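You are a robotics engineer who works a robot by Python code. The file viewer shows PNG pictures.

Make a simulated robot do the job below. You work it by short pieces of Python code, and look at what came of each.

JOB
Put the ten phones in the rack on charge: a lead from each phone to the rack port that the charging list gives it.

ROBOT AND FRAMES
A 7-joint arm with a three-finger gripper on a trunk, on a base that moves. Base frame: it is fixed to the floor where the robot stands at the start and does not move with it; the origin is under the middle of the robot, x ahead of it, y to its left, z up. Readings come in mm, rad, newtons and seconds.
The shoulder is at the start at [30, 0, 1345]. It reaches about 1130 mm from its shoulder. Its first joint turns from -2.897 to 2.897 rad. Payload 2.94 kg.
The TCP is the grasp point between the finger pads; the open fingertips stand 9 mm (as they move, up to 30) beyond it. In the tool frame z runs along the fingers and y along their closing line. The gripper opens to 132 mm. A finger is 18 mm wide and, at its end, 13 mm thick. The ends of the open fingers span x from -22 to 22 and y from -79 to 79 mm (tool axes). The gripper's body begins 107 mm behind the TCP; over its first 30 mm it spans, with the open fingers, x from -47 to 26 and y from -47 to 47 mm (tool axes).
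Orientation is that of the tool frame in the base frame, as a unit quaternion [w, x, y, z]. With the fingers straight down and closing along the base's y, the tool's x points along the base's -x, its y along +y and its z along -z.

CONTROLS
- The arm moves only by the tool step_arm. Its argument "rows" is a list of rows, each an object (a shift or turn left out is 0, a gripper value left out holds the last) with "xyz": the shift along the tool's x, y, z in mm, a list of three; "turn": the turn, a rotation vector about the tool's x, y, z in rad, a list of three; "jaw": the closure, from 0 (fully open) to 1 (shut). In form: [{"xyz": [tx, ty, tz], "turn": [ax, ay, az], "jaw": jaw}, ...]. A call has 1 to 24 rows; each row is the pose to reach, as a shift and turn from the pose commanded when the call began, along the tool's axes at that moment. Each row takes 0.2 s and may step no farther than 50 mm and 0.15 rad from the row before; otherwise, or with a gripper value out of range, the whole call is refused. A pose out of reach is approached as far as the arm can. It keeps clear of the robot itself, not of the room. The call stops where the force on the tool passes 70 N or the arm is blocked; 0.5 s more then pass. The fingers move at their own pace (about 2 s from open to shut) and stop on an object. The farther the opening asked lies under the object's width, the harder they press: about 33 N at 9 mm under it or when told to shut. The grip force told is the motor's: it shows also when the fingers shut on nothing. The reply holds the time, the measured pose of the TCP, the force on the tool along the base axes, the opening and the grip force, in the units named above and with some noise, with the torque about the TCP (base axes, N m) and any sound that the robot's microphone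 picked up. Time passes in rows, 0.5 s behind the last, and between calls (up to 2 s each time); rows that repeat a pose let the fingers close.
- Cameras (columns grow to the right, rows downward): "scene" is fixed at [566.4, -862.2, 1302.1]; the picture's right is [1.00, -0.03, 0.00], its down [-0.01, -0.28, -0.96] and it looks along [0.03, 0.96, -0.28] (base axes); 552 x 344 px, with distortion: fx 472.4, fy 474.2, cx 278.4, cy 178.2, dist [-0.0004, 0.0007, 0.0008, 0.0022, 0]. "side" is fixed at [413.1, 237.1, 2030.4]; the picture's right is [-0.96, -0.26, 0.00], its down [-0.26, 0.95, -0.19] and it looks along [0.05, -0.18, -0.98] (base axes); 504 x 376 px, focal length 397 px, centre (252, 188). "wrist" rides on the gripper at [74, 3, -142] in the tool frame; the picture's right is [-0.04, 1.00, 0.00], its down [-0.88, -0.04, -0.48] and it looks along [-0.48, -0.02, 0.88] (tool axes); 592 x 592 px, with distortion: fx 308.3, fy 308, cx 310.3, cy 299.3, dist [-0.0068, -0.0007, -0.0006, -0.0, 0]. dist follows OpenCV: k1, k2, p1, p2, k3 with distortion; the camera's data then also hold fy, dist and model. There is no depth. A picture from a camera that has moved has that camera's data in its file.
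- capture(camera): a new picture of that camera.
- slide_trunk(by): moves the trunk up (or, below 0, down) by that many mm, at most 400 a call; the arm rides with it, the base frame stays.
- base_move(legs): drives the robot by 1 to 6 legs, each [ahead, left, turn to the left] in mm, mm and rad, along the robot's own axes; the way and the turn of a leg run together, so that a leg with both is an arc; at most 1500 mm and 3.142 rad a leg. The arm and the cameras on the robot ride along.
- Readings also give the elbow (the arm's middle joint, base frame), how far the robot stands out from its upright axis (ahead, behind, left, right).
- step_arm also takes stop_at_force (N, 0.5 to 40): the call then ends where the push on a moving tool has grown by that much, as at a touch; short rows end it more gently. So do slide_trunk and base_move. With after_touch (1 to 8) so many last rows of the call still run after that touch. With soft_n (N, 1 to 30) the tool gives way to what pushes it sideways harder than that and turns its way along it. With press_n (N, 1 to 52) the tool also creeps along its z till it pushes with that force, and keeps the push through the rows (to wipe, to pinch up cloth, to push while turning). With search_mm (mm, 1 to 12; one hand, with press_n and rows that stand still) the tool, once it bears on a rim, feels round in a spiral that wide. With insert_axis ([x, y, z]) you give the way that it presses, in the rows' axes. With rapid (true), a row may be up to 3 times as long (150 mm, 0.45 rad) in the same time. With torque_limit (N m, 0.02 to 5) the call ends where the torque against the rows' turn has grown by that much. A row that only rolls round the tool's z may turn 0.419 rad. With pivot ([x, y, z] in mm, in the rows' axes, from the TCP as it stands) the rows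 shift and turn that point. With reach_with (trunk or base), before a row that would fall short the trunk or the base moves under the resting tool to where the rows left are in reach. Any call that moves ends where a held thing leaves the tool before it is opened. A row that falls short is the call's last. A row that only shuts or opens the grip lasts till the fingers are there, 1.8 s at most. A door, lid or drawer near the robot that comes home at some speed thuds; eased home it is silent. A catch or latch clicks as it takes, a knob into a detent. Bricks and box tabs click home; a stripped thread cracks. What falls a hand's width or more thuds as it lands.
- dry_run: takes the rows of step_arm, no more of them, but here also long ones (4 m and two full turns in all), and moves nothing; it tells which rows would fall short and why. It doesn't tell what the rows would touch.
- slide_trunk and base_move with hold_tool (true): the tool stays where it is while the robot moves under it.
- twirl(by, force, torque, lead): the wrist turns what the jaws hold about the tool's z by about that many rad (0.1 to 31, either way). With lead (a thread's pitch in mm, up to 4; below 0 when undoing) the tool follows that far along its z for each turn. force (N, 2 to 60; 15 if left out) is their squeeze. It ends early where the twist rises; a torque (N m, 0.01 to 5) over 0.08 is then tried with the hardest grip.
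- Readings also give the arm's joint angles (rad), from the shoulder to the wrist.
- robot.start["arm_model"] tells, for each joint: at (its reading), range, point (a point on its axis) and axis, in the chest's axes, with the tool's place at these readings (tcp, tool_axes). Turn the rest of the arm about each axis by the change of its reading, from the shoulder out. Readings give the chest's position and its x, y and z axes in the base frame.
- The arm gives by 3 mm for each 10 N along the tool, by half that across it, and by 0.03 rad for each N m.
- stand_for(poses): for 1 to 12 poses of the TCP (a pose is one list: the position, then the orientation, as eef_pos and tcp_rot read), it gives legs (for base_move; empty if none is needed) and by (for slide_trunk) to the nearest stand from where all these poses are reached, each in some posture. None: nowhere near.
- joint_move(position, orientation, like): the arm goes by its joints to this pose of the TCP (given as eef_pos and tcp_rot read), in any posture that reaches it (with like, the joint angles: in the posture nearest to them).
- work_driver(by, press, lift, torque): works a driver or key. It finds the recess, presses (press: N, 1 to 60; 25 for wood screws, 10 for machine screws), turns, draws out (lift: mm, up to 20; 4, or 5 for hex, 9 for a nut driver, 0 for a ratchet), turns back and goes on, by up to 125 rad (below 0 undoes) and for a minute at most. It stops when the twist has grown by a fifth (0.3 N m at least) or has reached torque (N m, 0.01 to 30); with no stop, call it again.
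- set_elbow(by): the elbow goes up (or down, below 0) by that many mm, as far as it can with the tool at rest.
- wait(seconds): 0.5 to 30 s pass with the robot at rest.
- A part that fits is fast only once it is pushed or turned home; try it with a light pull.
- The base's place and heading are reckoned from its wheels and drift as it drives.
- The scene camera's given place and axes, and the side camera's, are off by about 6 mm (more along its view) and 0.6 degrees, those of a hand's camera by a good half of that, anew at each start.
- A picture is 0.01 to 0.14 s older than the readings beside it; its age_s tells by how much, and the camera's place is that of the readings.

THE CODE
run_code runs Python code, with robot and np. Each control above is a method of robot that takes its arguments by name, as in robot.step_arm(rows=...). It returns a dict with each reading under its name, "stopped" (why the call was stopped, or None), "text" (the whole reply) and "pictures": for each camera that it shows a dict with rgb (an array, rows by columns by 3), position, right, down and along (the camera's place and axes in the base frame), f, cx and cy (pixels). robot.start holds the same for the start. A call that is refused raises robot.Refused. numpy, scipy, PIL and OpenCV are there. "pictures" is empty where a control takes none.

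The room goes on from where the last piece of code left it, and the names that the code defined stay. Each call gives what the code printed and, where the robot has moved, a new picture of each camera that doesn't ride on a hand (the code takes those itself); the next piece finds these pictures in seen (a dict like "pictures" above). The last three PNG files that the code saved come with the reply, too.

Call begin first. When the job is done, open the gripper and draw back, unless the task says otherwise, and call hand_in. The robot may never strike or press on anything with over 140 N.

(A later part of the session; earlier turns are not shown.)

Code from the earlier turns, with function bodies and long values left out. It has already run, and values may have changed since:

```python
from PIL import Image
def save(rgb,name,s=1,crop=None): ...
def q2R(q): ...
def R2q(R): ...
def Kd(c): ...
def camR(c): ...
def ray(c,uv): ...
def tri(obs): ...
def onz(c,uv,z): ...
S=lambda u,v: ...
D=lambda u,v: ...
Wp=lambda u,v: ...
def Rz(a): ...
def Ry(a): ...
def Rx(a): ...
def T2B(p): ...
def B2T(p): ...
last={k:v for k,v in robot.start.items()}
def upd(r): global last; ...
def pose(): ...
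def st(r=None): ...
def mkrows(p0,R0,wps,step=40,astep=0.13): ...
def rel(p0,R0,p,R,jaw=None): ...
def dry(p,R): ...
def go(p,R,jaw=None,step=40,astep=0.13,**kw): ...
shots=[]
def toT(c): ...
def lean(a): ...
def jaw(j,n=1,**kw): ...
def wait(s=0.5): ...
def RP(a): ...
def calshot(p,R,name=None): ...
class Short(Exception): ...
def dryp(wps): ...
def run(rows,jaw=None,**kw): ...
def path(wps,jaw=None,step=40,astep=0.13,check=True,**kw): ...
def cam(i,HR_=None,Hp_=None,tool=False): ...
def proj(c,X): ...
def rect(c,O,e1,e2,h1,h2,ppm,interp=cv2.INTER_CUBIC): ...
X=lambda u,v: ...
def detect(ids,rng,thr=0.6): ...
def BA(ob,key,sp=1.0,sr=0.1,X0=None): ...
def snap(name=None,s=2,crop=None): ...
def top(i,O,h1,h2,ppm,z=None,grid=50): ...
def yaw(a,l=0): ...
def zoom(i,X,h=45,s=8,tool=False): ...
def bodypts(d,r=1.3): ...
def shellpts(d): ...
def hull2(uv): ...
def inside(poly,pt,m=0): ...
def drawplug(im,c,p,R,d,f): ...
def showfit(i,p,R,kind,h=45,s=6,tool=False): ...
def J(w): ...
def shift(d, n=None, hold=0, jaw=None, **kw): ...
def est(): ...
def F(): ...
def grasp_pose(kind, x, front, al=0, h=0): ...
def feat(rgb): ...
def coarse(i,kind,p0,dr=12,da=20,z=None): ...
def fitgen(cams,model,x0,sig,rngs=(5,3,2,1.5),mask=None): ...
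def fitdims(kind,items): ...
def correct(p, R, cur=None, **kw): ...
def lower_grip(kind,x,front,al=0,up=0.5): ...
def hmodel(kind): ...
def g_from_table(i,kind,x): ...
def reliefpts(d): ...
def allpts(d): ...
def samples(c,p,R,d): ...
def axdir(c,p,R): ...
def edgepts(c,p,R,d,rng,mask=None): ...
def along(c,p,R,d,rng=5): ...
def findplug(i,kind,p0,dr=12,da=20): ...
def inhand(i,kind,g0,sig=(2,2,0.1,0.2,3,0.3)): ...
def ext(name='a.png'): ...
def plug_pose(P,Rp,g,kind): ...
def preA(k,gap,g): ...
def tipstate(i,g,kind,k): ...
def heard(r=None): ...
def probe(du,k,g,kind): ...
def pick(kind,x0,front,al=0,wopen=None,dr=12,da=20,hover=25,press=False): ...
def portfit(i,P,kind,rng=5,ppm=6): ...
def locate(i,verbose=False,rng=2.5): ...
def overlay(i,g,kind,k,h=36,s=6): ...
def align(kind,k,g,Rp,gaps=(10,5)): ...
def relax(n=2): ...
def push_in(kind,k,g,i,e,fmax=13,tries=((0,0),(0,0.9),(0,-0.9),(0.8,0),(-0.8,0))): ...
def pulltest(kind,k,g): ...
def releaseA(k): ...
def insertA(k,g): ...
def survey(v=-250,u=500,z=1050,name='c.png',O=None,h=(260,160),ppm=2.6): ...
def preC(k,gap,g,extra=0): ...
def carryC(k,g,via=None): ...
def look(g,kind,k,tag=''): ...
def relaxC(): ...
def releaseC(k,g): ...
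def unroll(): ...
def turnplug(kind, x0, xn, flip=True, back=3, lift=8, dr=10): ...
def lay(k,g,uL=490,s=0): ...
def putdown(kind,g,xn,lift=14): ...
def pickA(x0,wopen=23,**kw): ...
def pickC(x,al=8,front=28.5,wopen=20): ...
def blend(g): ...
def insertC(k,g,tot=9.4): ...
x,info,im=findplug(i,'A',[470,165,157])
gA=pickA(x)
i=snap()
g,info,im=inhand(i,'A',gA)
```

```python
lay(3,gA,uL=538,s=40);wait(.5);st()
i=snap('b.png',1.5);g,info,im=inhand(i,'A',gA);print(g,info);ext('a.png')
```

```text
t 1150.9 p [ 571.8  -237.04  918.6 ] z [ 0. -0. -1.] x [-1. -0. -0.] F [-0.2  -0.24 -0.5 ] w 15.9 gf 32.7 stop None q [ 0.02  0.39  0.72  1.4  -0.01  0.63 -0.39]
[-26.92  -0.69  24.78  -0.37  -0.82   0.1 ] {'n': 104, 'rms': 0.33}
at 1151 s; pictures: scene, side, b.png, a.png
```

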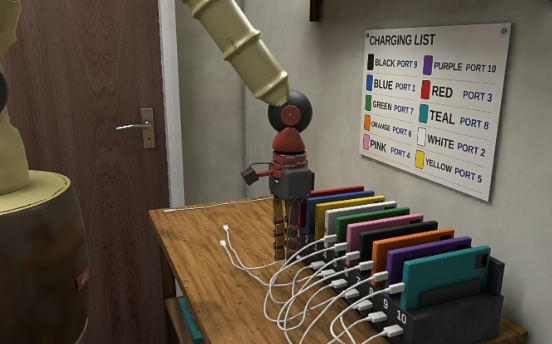

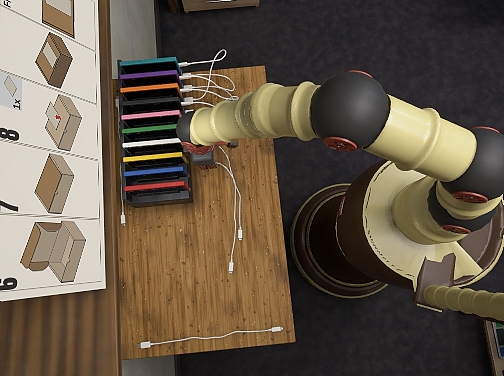

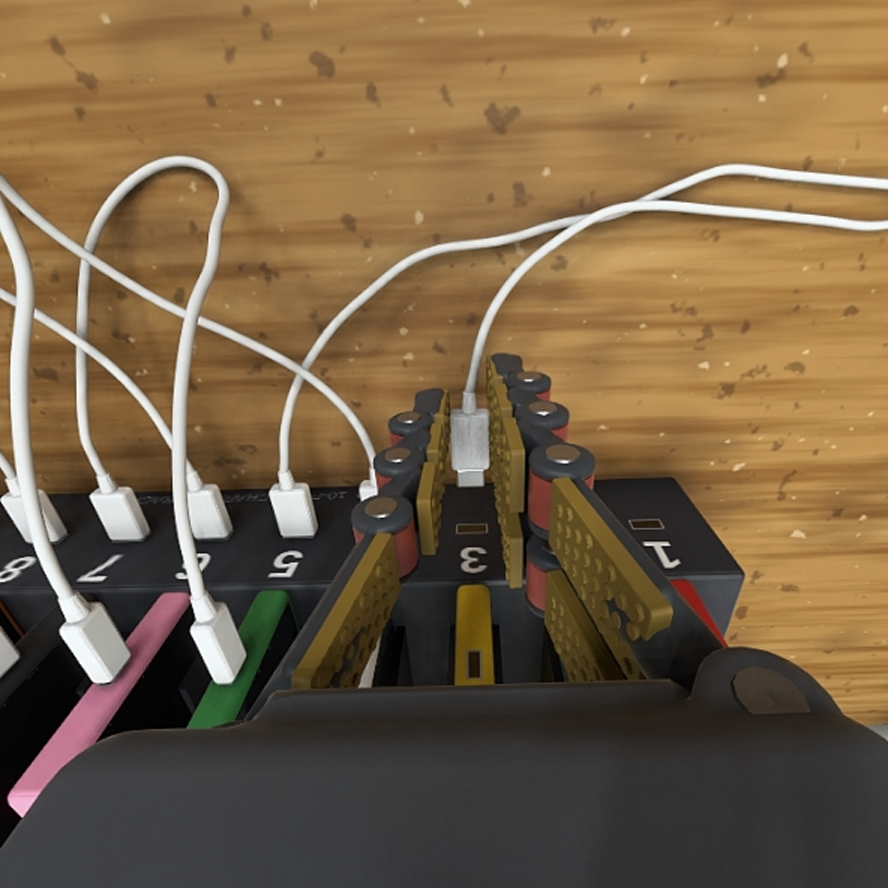

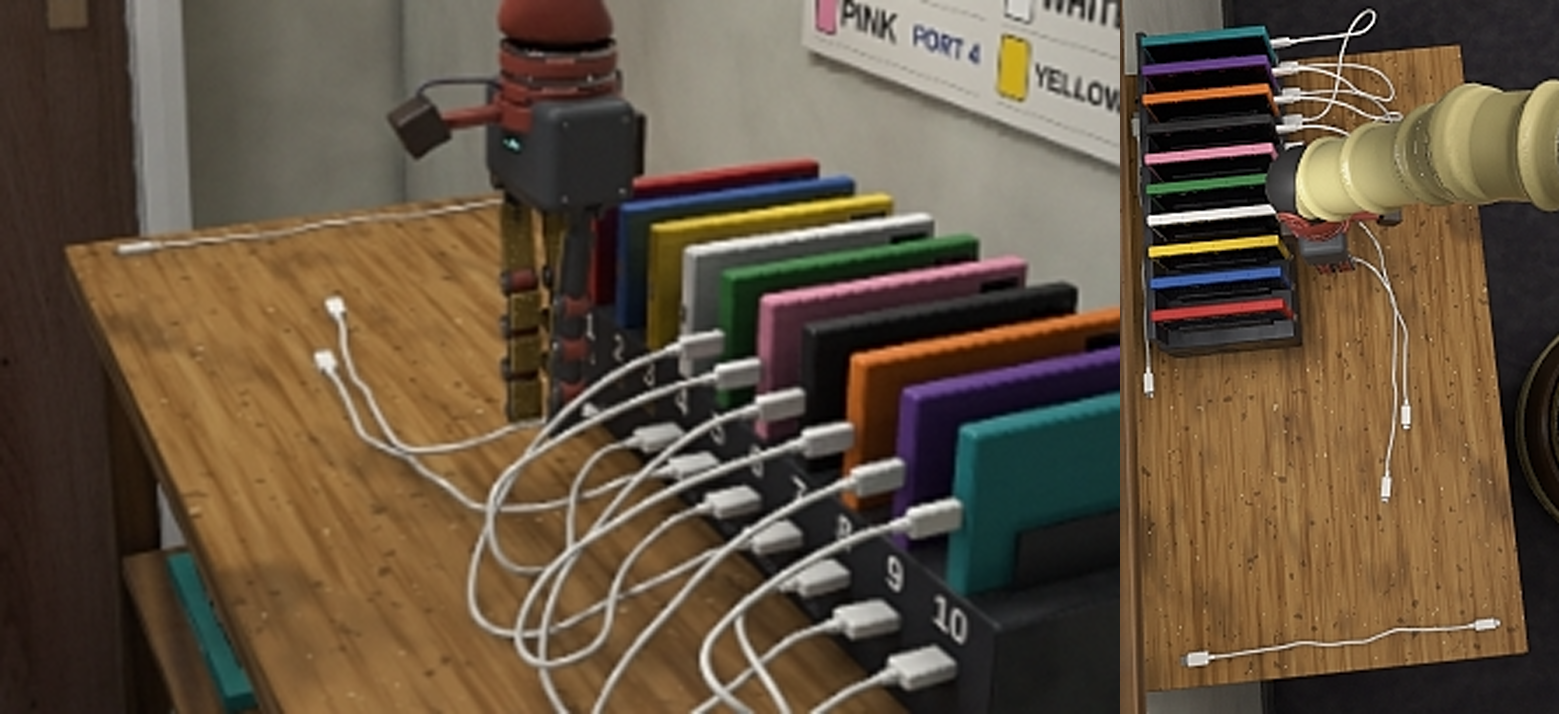

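```python
gA=np.array([-26.4,-0.7,24.85,-0.2,-0.6,0])
i=insertA(3,gA);save(shots[i]['rgb'],'b.png',3,(200,160,460,420));st()
```

```text
start tip [-25.26   0.34   0.72] ang [-0.25 -0.2  -0.29] F [0.14 0.16 0.37] M [-0.01 -0.04  0.03] A1A3C3 [] 
gap10 tip [-9.46 -0.39  0.61] ang [0.33 0.39 0.29] F [-0.22 -0.56 -0.8 ] M [0.   0.   0.03] A1C1C3 [] 
gap5 tip [-4.45 -0.15 -0.  ] ang [-0.01 -0.31 -0.22] F [-0.41  0.05  0.  ] M [0.02 0.02 0.  ] A1C1C3 [] 
trim tip [-4.72 -0.1  -0.04] ang [ 0.02 -0.3  -0.24] F [ 0.03 -0.04  0.17] M [-0.03  0.02  0.02] A1C1C3 [] 
trim tip [-3.04  0.46  0.31] ang [ 0.04 -0.3  -0.3 ] F [0.26 0.05 0.1 ] M [ 0.   -0.02  0.02] A1C1C3 [] 
trim tip [-3.16  0.23  0.73] ang [ 0.04 -0.3  -0.3 ] F [ 0.4   0.01 -0.3 ] M [-0.01  0.    0.02] A1C1C3 [] 
touch tip [3.45 0.08 0.44] ang [-0.05 -0.11 -0.05] F [-0.56  1.61 -1.3 ] M [ 0.01  0.09 -0.01] A1C1C3 [] STOP
push tip [7.94 0.02 0.4 ] ang [-0.01  0.34 -0.25] F [-8.32  0.1   2.1 ] M [-0.01  0.15 -0.01] A1C1C3 ['heard: snap'] 
pull tip [8.21 0.03 0.46] ang [-0.11 -0.24 -0.19] F [ 2.41  0.12 -1.65] M [ 0.    0.   -0.03] A1C1C3 [] 
t 1172.3 p [ 577.31 -236.38 1007.8 ] z [ 0. -0. -1.] x [-1.   -0.01 -0.  ] F [0.48 0.14 0.2 ] w 23.5 gf 0.0 stop None q [ 0.02  0.28  0.65  1.42 -0.    0.78 -0.39]
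at 1172 s; pictures: scene, side, a.png, b.png
```

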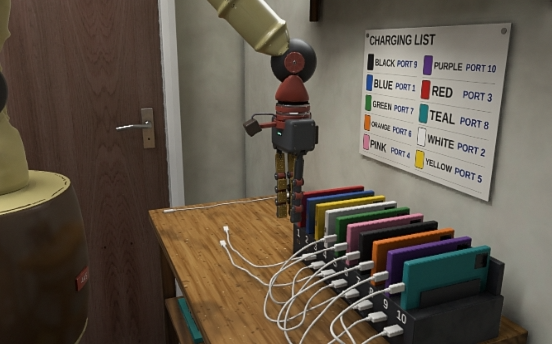

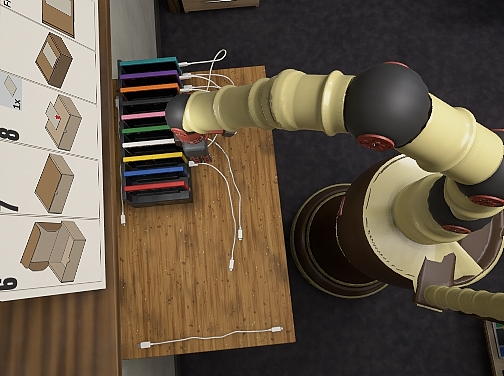

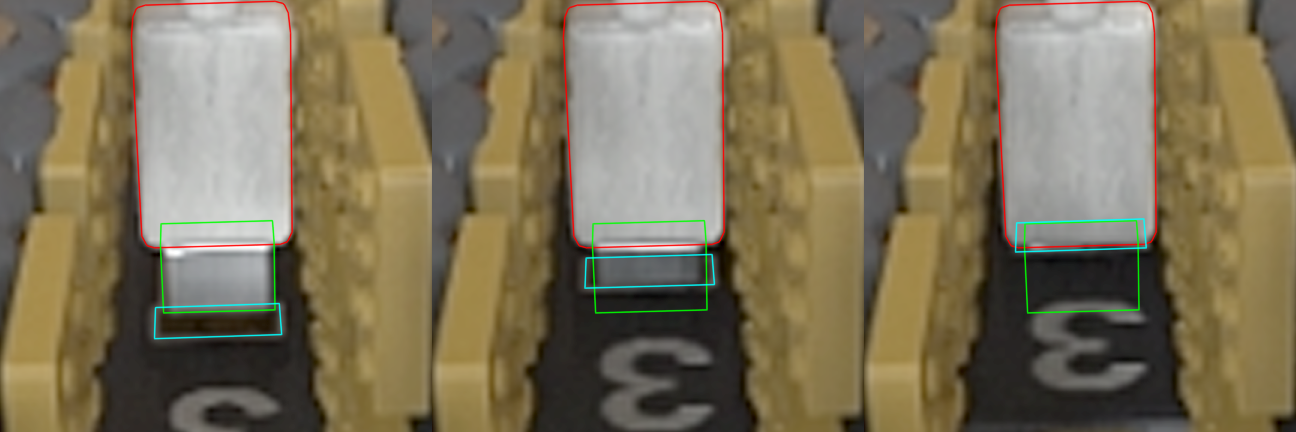

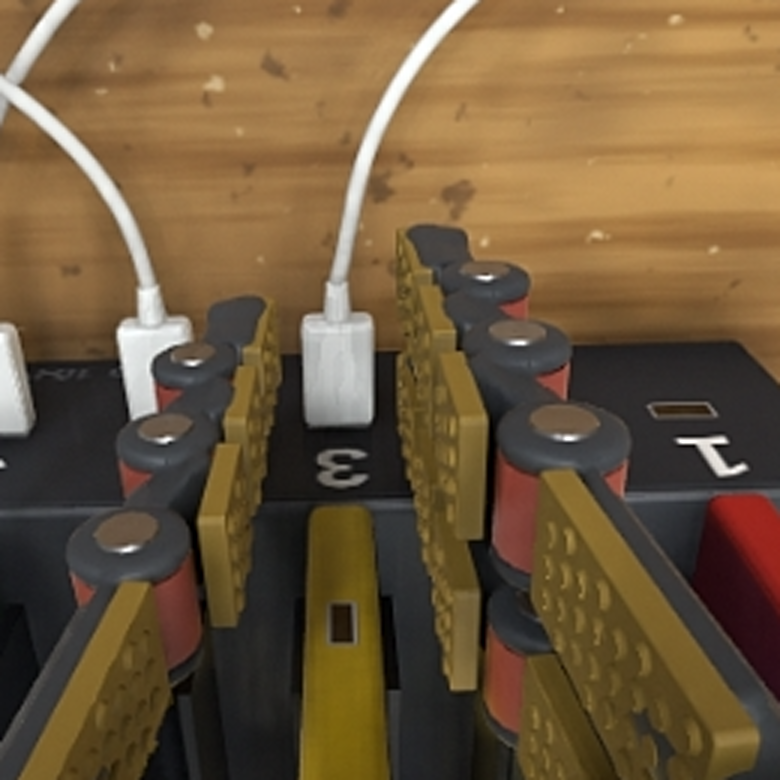

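```python
go([540,-150,1050],yaw(0),step=30)
go([600,200,1020],yaw(0),step=35,jaw=J(60))
print([k for k in last.keys()])
def elb():
    k=[k for k in last if 'elbow' in k][0];return B2T(last[k])
print(elb())
go([700,255,980],yaw(0),step=30);print(elb());wait(.5)
i=snap('b.png',1.5);x,info,im=findplug(i,'A',[809,262,0]);print(x,info);st()
```

```text
['stopped', 'text', 'time', 'eef_pos', 'tcp_rot', 'contact_force', 'wrist_torque', 'gripper_width', 'gripper_force', 'joint angles', 'elbow', "joints allow a turn about the tool's z of", 'trunk travel left (down, up)', 'robot x, y, heading', 'stands out', 'chest position', 'chest axes', 'pictures']
[ 282.91   83.45 1539.7 ]
[ 357.9   118.61 1462.7 ]
[805.71 262.57   1.35] {'n': 56, 'rms': 0.17, 'sc': 0.91}
t 1179.5 p [699.96 254.26 978.8 ] z [ 0. -0. -1.] x [-1.  0. -0.] F [-0.32  0.01 -0.9 ] w 59.9 gf 0.0 stop None q [-0.74  0.65  0.49  1.06 -0.    0.94  0.38]
at 1180 s; pictures: scene, side, b.png
```

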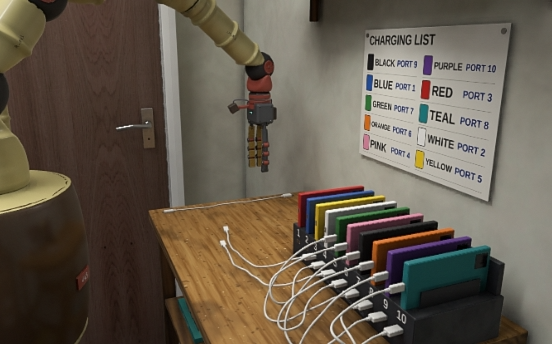

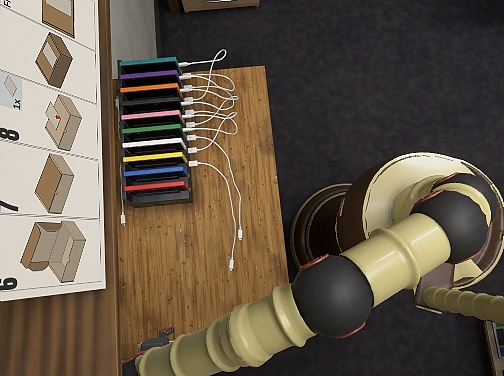

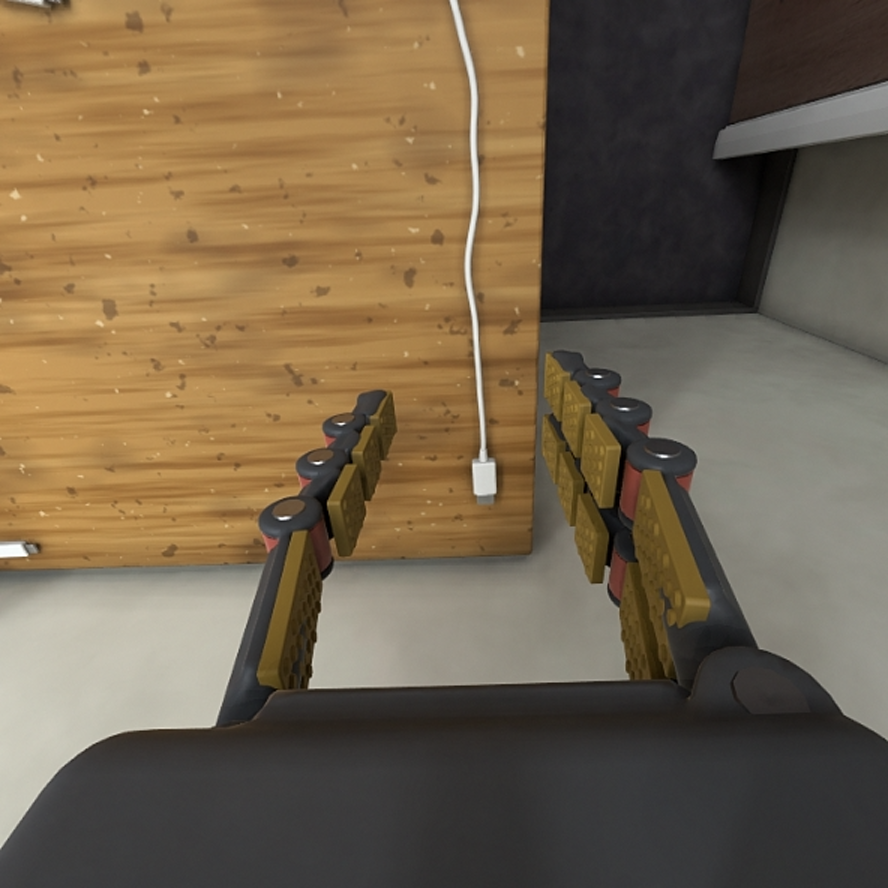

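```python
print(dryp([grasp_pose('A',x,26,0,75),grasp_pose('A',x,26,0,0)]))
go(*grasp_pose('A',x,26,0,75),jaw=J(23),step=15,stop_at_force=5);st();print(elb())
if last['stopped']: raise Short('touch')
gA=pickA(x);print(gA);st()
```

```text
every row is in reach
t 1184.1 p [779.46 262.5  956.7 ] z [ 0. -0. -1.] x [-1.   -0.02 -0.  ] F [-0.32  0.01 -0.6 ] w 23.6 gf 0.0 stop None q [-0.72  0.93  0.34  0.78 -0.    1.08  0.33]
[ 412.01  129.13 1387.  ]
hover [806.73 262.14   0.88] {'n': 88, 'rms': 0.3, 'sc': 0.93}
touch True h -0.7 F [-0.5   0.09  1.4 ] g0 [-25.95   0.52  24.14  -0.13   0.     0.  ] {'n': 104, 'rms': 0.26, 'sc': 0.92}
shut 16.0 [-25.89  -0.57  24.11  -0.23  -0.26  -0.01] {'n': 104, 'rms': 0.32} [-0.06  0.21  0.49]
lifted 16.0 [-25.89  -0.64  24.09  -0.34  -0.4   -0.01] {'n': 104, 'rms': 0.31}
[-25.89  -0.64  24.63  -0.34  -0.4   -0.01]
t 1193.1 p [780.02 261.74 892.8 ] z [ 0.01  0.   -1.  ] x [-1.   -0.02 -0.01] F [-0.68  1.01  0.5 ] w 16.0 gf 32.9 stop None q [-0.71  1.01  0.36  0.75  0.    1.    0.33]
at 1193 s; pictures: scene, side, a.png
```

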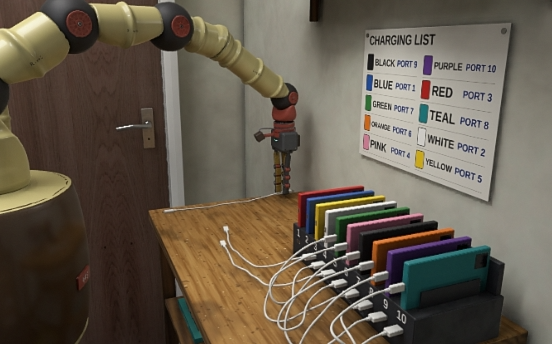

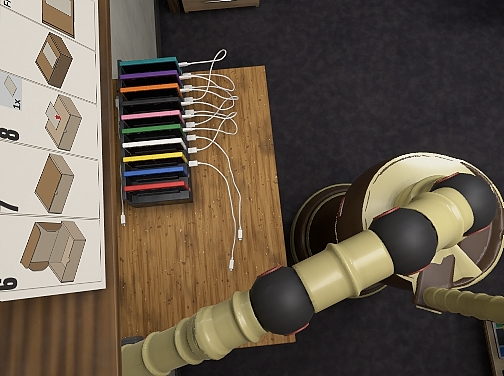

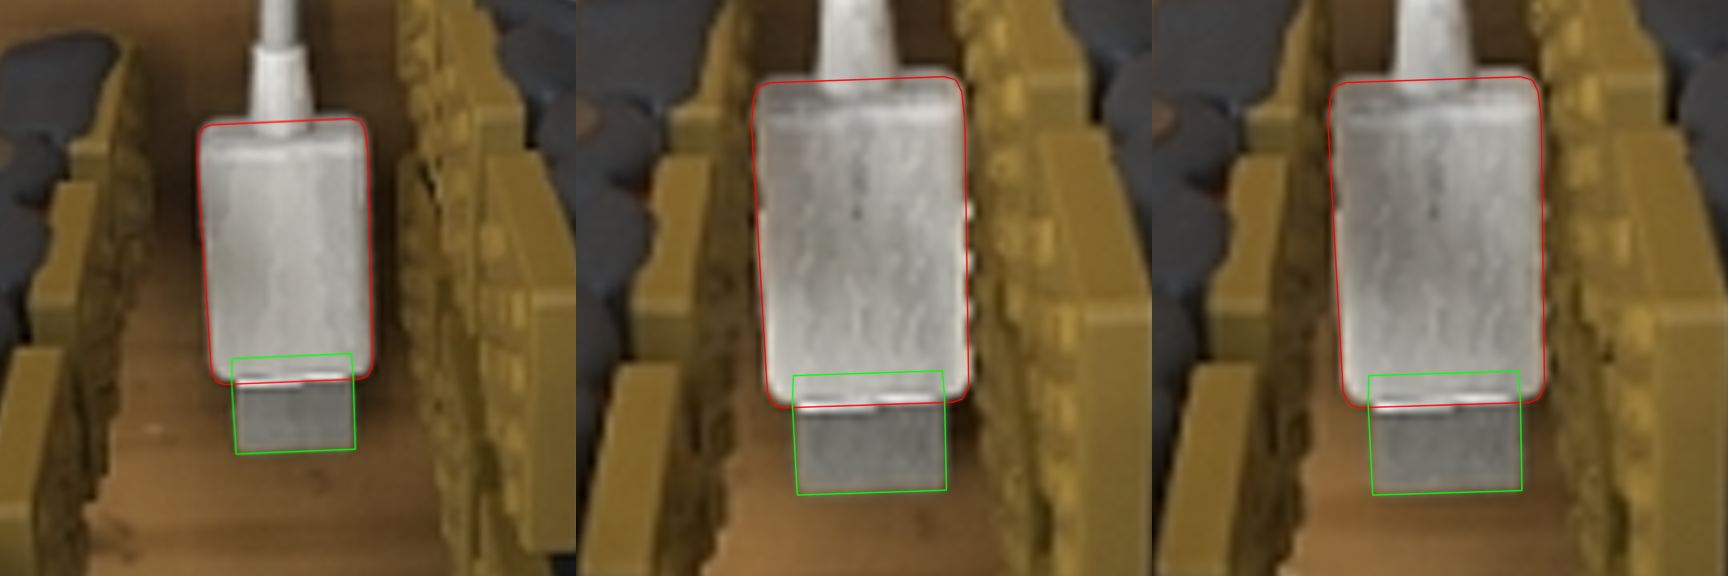

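```python
path([([765,240,950],yaw(-5)),([700,150,1020],yaw(-20)),([610,70,1065],yaw(-45)),([565,55,1110],yaw(-60)),([560,110,1195],yaw(-75)),([562,170,1272],yaw(-90))],step=12,astep=0.08);wait(1.5);st()
i=snap();g,info,im=inhand(i,'A',gA);print(g,info);ext('a.png')
```

```text
t 1206.5 p [ 562.    167.83 1270.  ] z [-0.  0. -1.] x [0. 1. 0.] F [0.52 0.23 0.  ] w 16.0 gf 33.4 stop None q [-0.69  0.06  0.4   1.42  0.    1.25  1.9 ]
[-25.75  -0.73  24.71  -0.33  -0.8   -0.1 ] {'n': 102, 'rms': 0.36}
at 1207 s; pictures: scene, side, a.png
```

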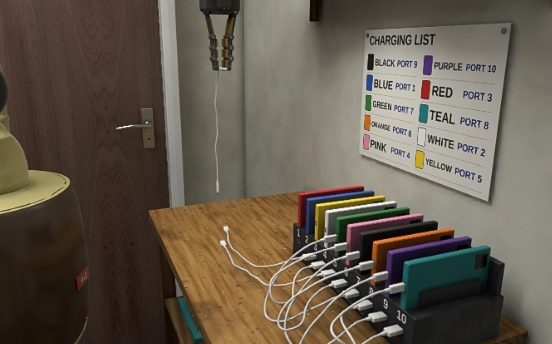

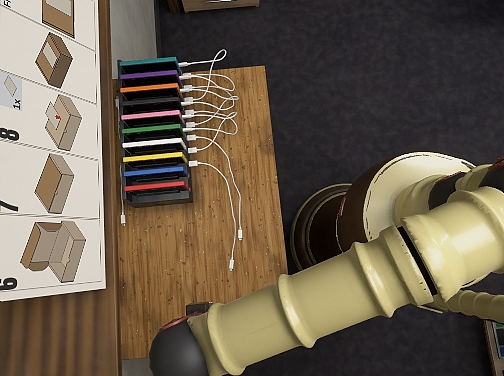

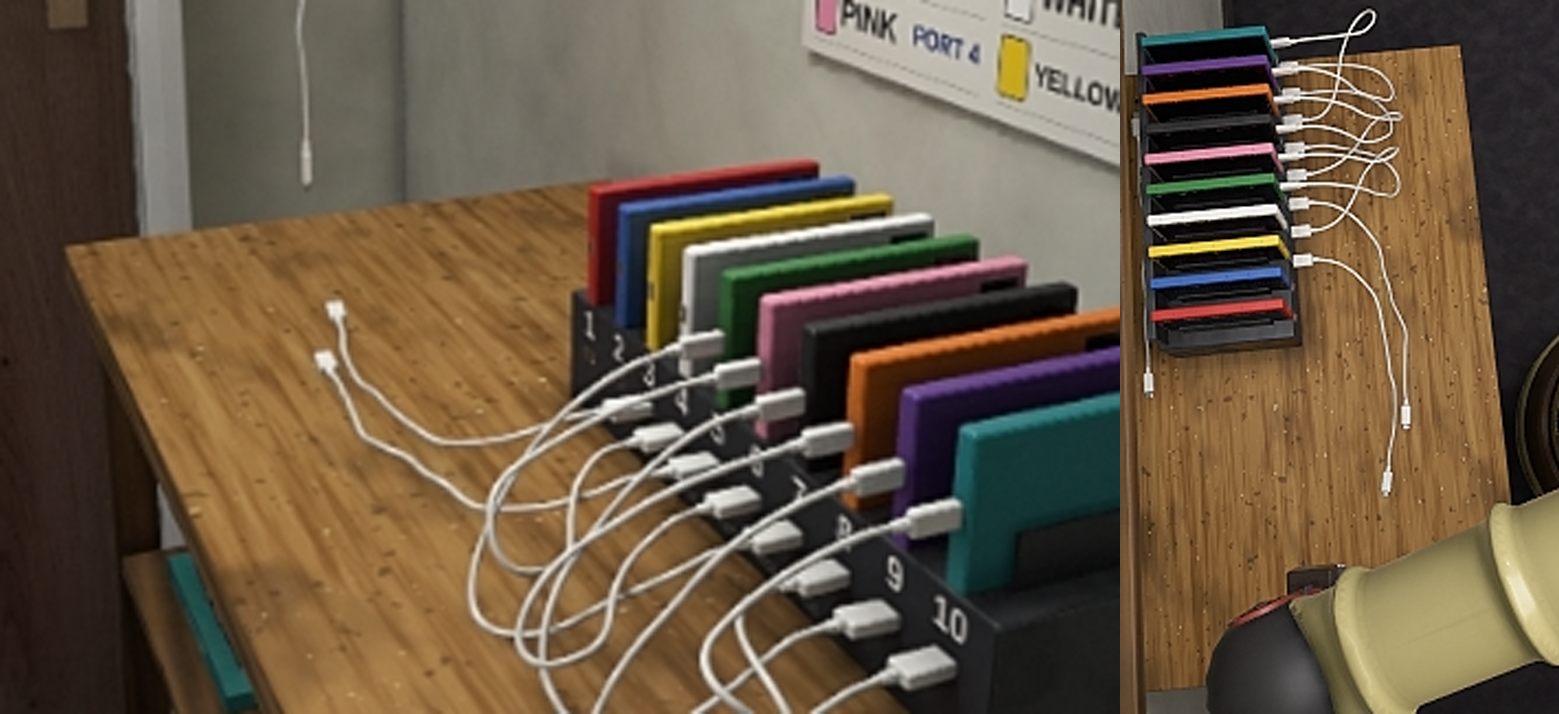

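```python
lay(2,gA,uL=568,s=35);wait(.5);st()
i=snap('b.png',1.5);g,info,im=inhand(i,'A',gA);print(g,info);ext('a.png')
```

```text
t 1222.8 p [ 572.44 -196.77  917.8 ] z [-0.01 -0.01 -1.  ] x [-1.   -0.01  0.01] F [-0.37 -0.39 -1.3 ] w 16.0 gf 33.0 stop None q [-0.04  0.38  0.69  1.45 -0.02  0.62 -0.32]
[-26.41  -0.8   24.63  -0.46  -0.95  -0.03] {'n': 104, 'rms': 0.32}
at 1223 s; pictures: scene, side, b.png, a.png
```

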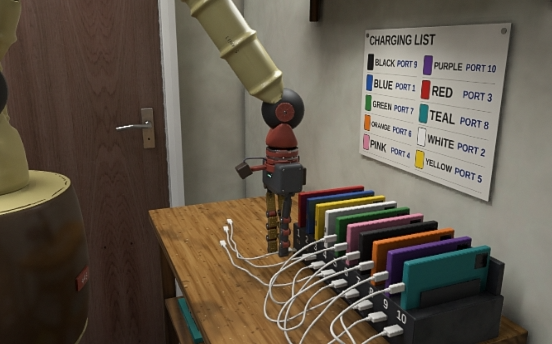

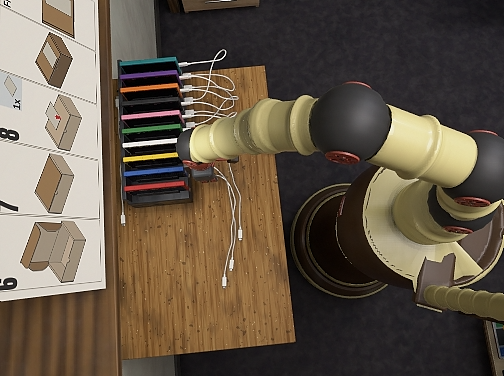

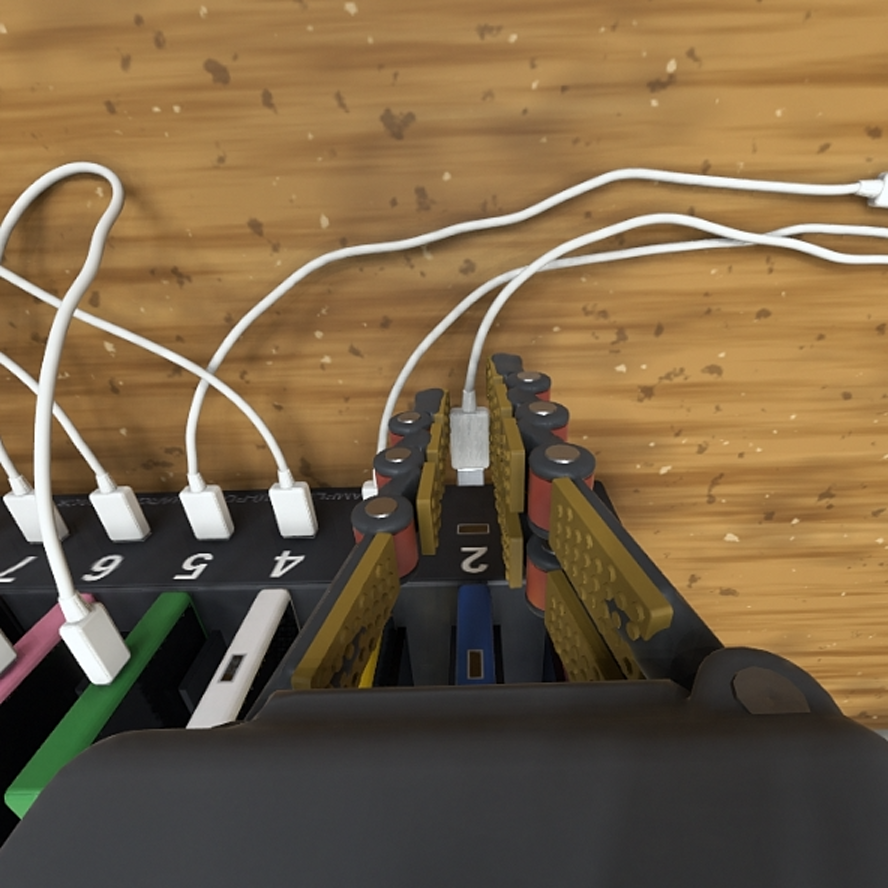

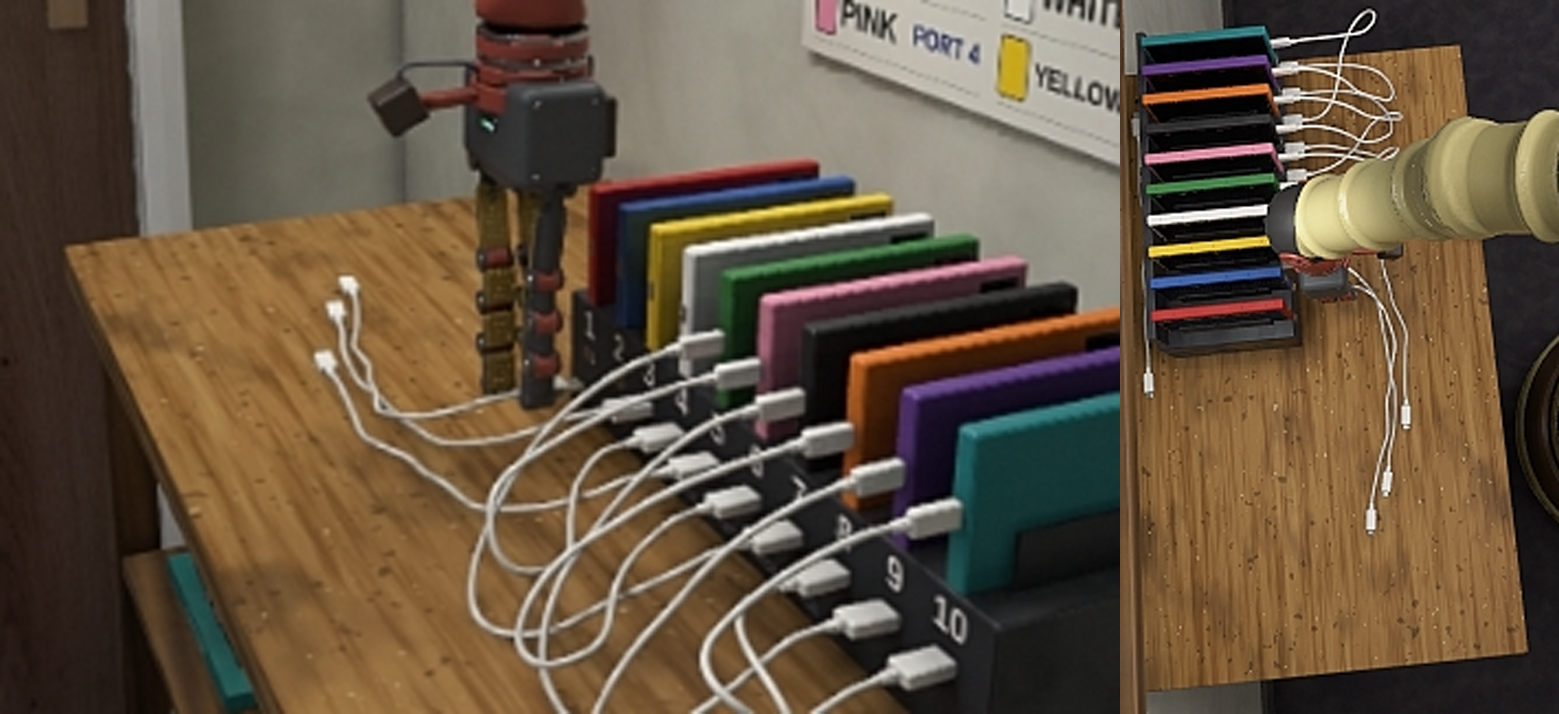

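```python
gA=np.array([-26.0,-0.75,24.8,-0.3,-0.8,0])
i=insertA(2,gA);save(shots[i]['rgb'],'b.png',3,(200,160,460,420));st()
go([540,-150,1060],yaw(0));i=survey(-30,490,1060,O=[530,-60],h=(260,160))
```

```text
start tip [-25.19  -0.27   0.34] ang [-0.38  0.33 -0.5 ] F [ 0.68 -0.13  0.02] M [ 0.01 -0.    0.02] A2C2C4 [] 
gap10 tip [-10.02   1.19   0.05] ang [ 0.34 -0.18 -0.06] F [-0.21  0.83 -0.4 ] M [-0.02  0.02 -0.02] C2C4 [] 
gap5 tip [-4.99 -0.17  0.51] ang [-0.18 -0.02 -0.01] F [ 0.64 -0.57  0.2 ] M [-0.03 -0.02  0.  ] C2C4 [] 
trim tip [-4.52 -0.38  1.03] ang [-0.15 -0.04  0.04] F [ 0.22  0.34 -0.29] M [-0.03 -0.01  0.01] C2C4 [] 
trim tip [-2.53  0.16 -0.12] ang [-0.21 -0.01 -0.  ] F [ 0.32  0.   -0.26] M [-0.03  0.03  0.  ] C2C4 [] 
trim tip [-3.78  0.56  0.35] ang [-0.22 -0.05  0.01] F [-0.1  -0.21 -0.13] M [-0.02  0.06  0.01] C2C4 [] 
touch tip [3.79 0.48 0.36] ang [-0.17  0.45 -0.01] F [-2.1   0.38 -1.  ] M [-0.    0.04 -0.03] C2C4 [] STOP
push tip [7.96 0.46 0.24] ang [-0.05  0.42 -0.14] F [-7.78 -0.43  1.4 ] M [ 0.01  0.17 -0.01] C2C4 ['heard: snap'] 
pull tip [7.93 0.46 0.28] ang [-0.11 -0.01 -0.09] F [-0.28  1.09 -0.76] M [-0.01  0.07  0.01] C2C4 [] 
t 1244.0 p [ 578.54 -197.09 1009.  ] z [-0.01 -0.   -1.  ] x [-1.   -0.01  0.01] F [0.22 0.02 0.5 ] w 23.9 gf 0.0 stop None q [-0.04  0.27  0.62  1.48 -0.01  0.76 -0.34]
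at 1248 s; pictures: scene, side, a.png, b.png, c.png
```

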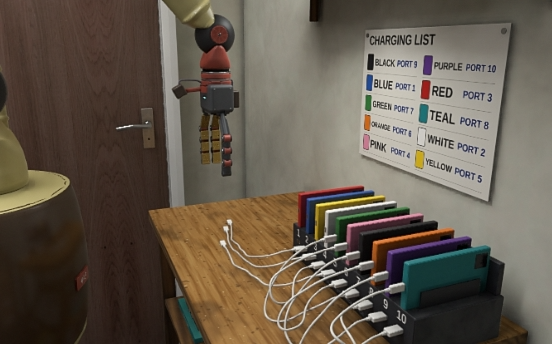

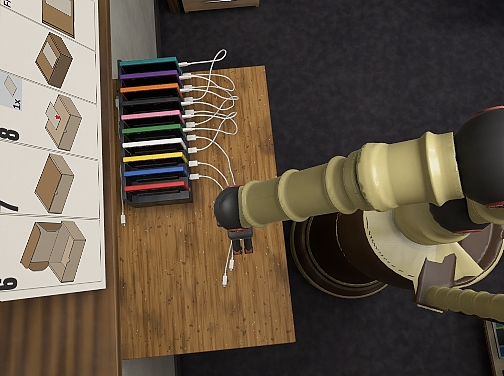

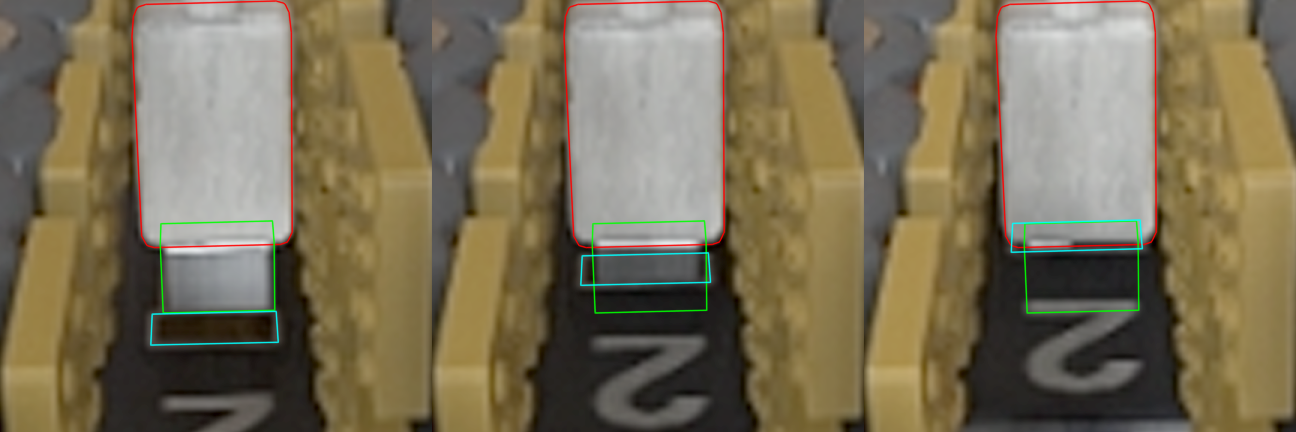

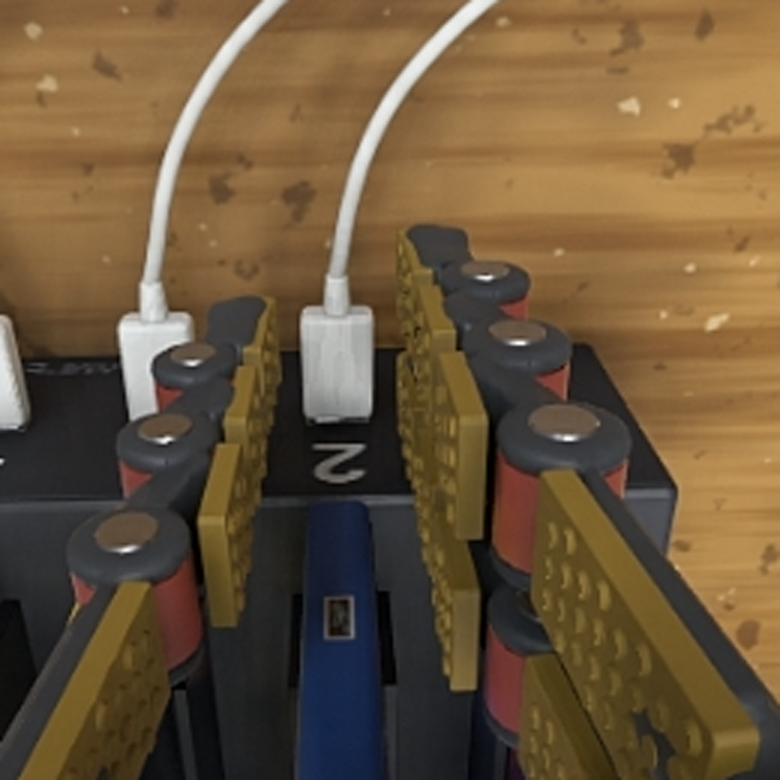

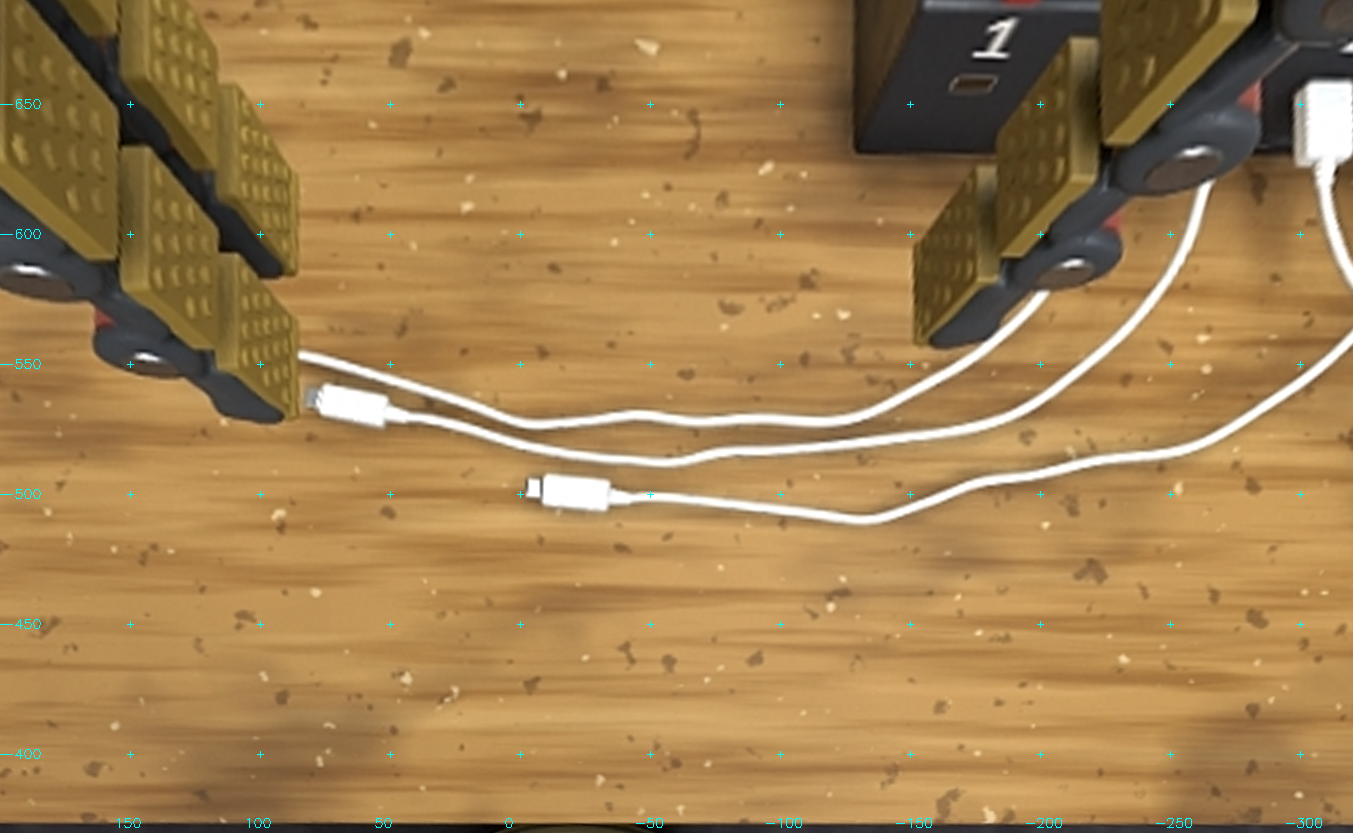

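```python
i=survey(100,500,1020,O=[550,70],h=(150,100),ppm=4)
x,info,im=findplug(i,'C',[562,120,78]);print(x,info);Image.fromarray(im).save('a.png')
x3,info,im=findplug(i,'C',[537,77,78]);print(x3,info)
```

```text
[558.69 120.12  80.84] {'n': 50, 'rms': 0.28, 'sc': 0.79}
[536.    76.45  78.16] {'n': 52, 'rms': 0.31, 'sc': 0.78}
at 1250 s; pictures: scene, side, c.png, a.png
```

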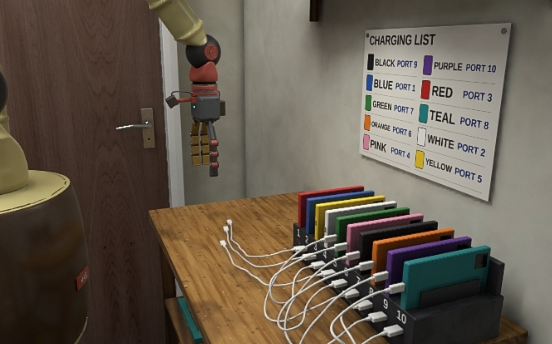

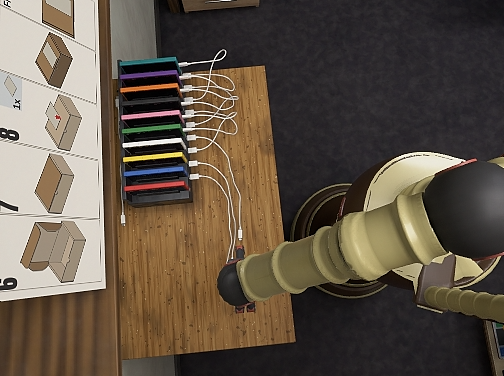

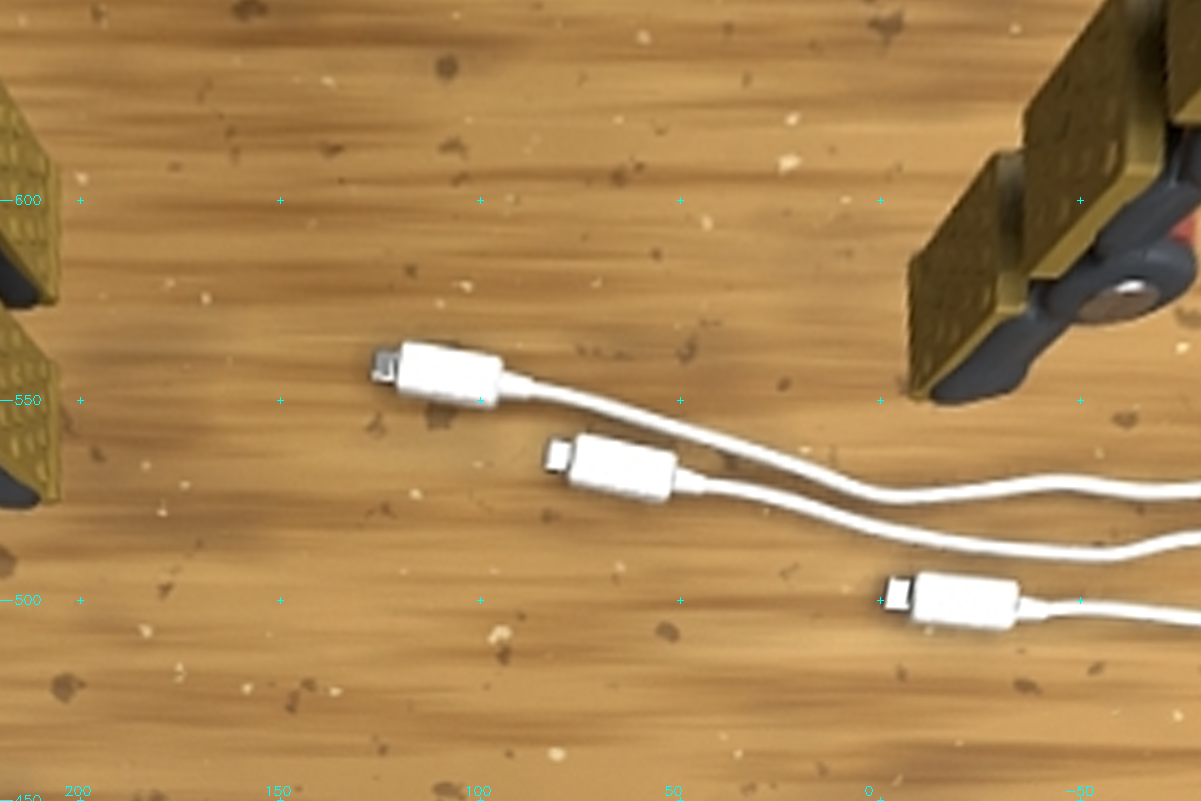

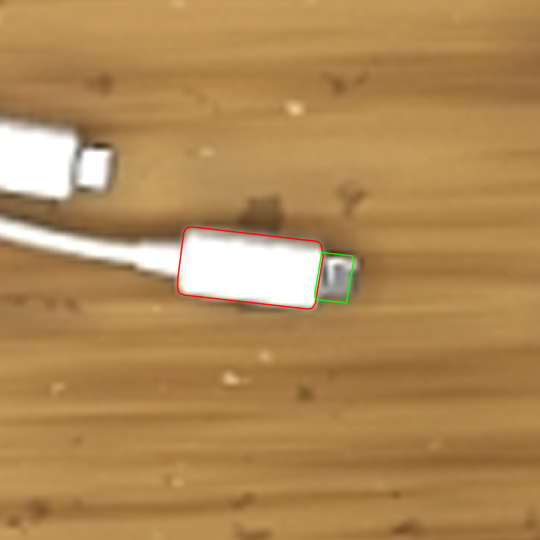

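```python
turnplug('C',x,[600,116,70],flip=False)
gC=blend(pickC(np.array([600,116,70.])));print(gC);st()
```

```text
[559.17 121.94  80.19] {'n': 87, 'rms': 0.16, 'sc': 0.94}
h -0.4840357517964087
w 12.2
hover [600.79 115.55  70.83] {'n': 70, 'rms': 0.18, 'sc': 0.79}
touch True h -0.5 F [ 0.17 -0.39 -0.6 ] g0 [-28.74   0.02  32.17   8.03   0.     0.  ] {'n': 84, 'rms': 0.22, 'sc': 0.75}
shut 12.0 [-28.82  -0.8   32.15   7.92  -0.09   0.05] {'n': 82, 'rms': 0.33} [-0.37  0.06  0.08]
lifted 12.0 [-28.78  -0.8   32.13   7.78  -0.08   0.12] {'n': 84, 'rms': 0.33}
[-28.45  -0.6   31.99   7.93   0.     0.  ]
t 1278.5 p [589.79  85.4  894.3 ] z [ 0.04  0.13 -0.99] x [-0.33 -0.93 -0.14] F [-0.46 -0.36 -0.7 ] w 12.0 gf 33.1 stop None q [-0.48  0.36  0.76  1.48  0.27  0.49 -1.36]
at 1279 s; pictures: scene, side, a.png
```

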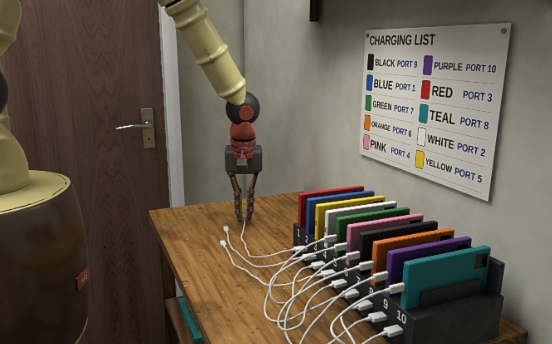

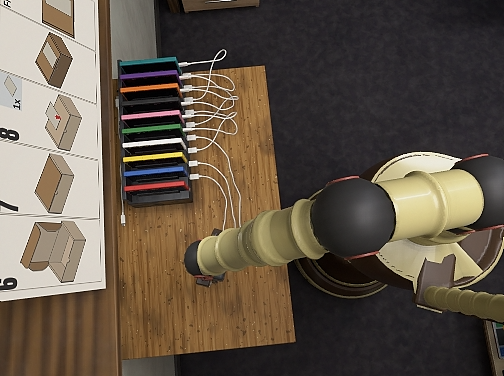

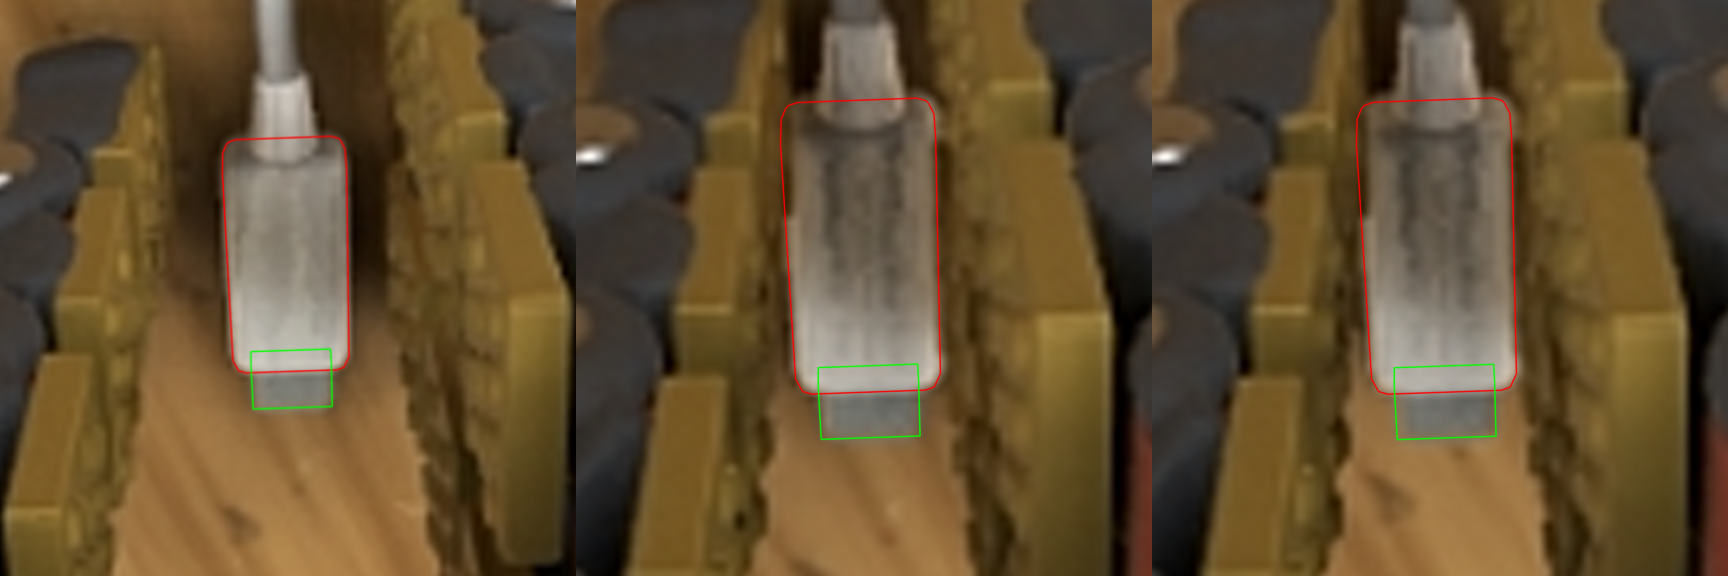

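```python
carryC(4,gC);wait(.5);i,e=look(gC,'C',4);save(shots[i]['rgb'],'b.png',1.5);print(inhand(i,'C',gC)[:2]);ext('a.png');st()
```

```text
tip [-36.44  -0.21  -0.37] ang [-0.18 -0.1   2.16] F [-0.16 -0.1   0.04] M [0.01 0.03 0.01] C3C4 [] 
(array([-28.39,  -1.31,  31.99,   7.86,  -2.61,  -0.04]), {'n': 79, 'rms': 0.45})
t 1290.0 p [ 555.63 -250.63  963.7 ] z [ 0.17 -0.98  0.  ] x [-0.98 -0.17 -0.  ] F [ 0.5  -0.09  0.5 ] w 12.0 gf 33.1 stop None q [-0.42  0.41  1.39  0.99 -1.69  1.53  1.23]
at 1290 s; pictures: scene, side, b.png, a.png
```

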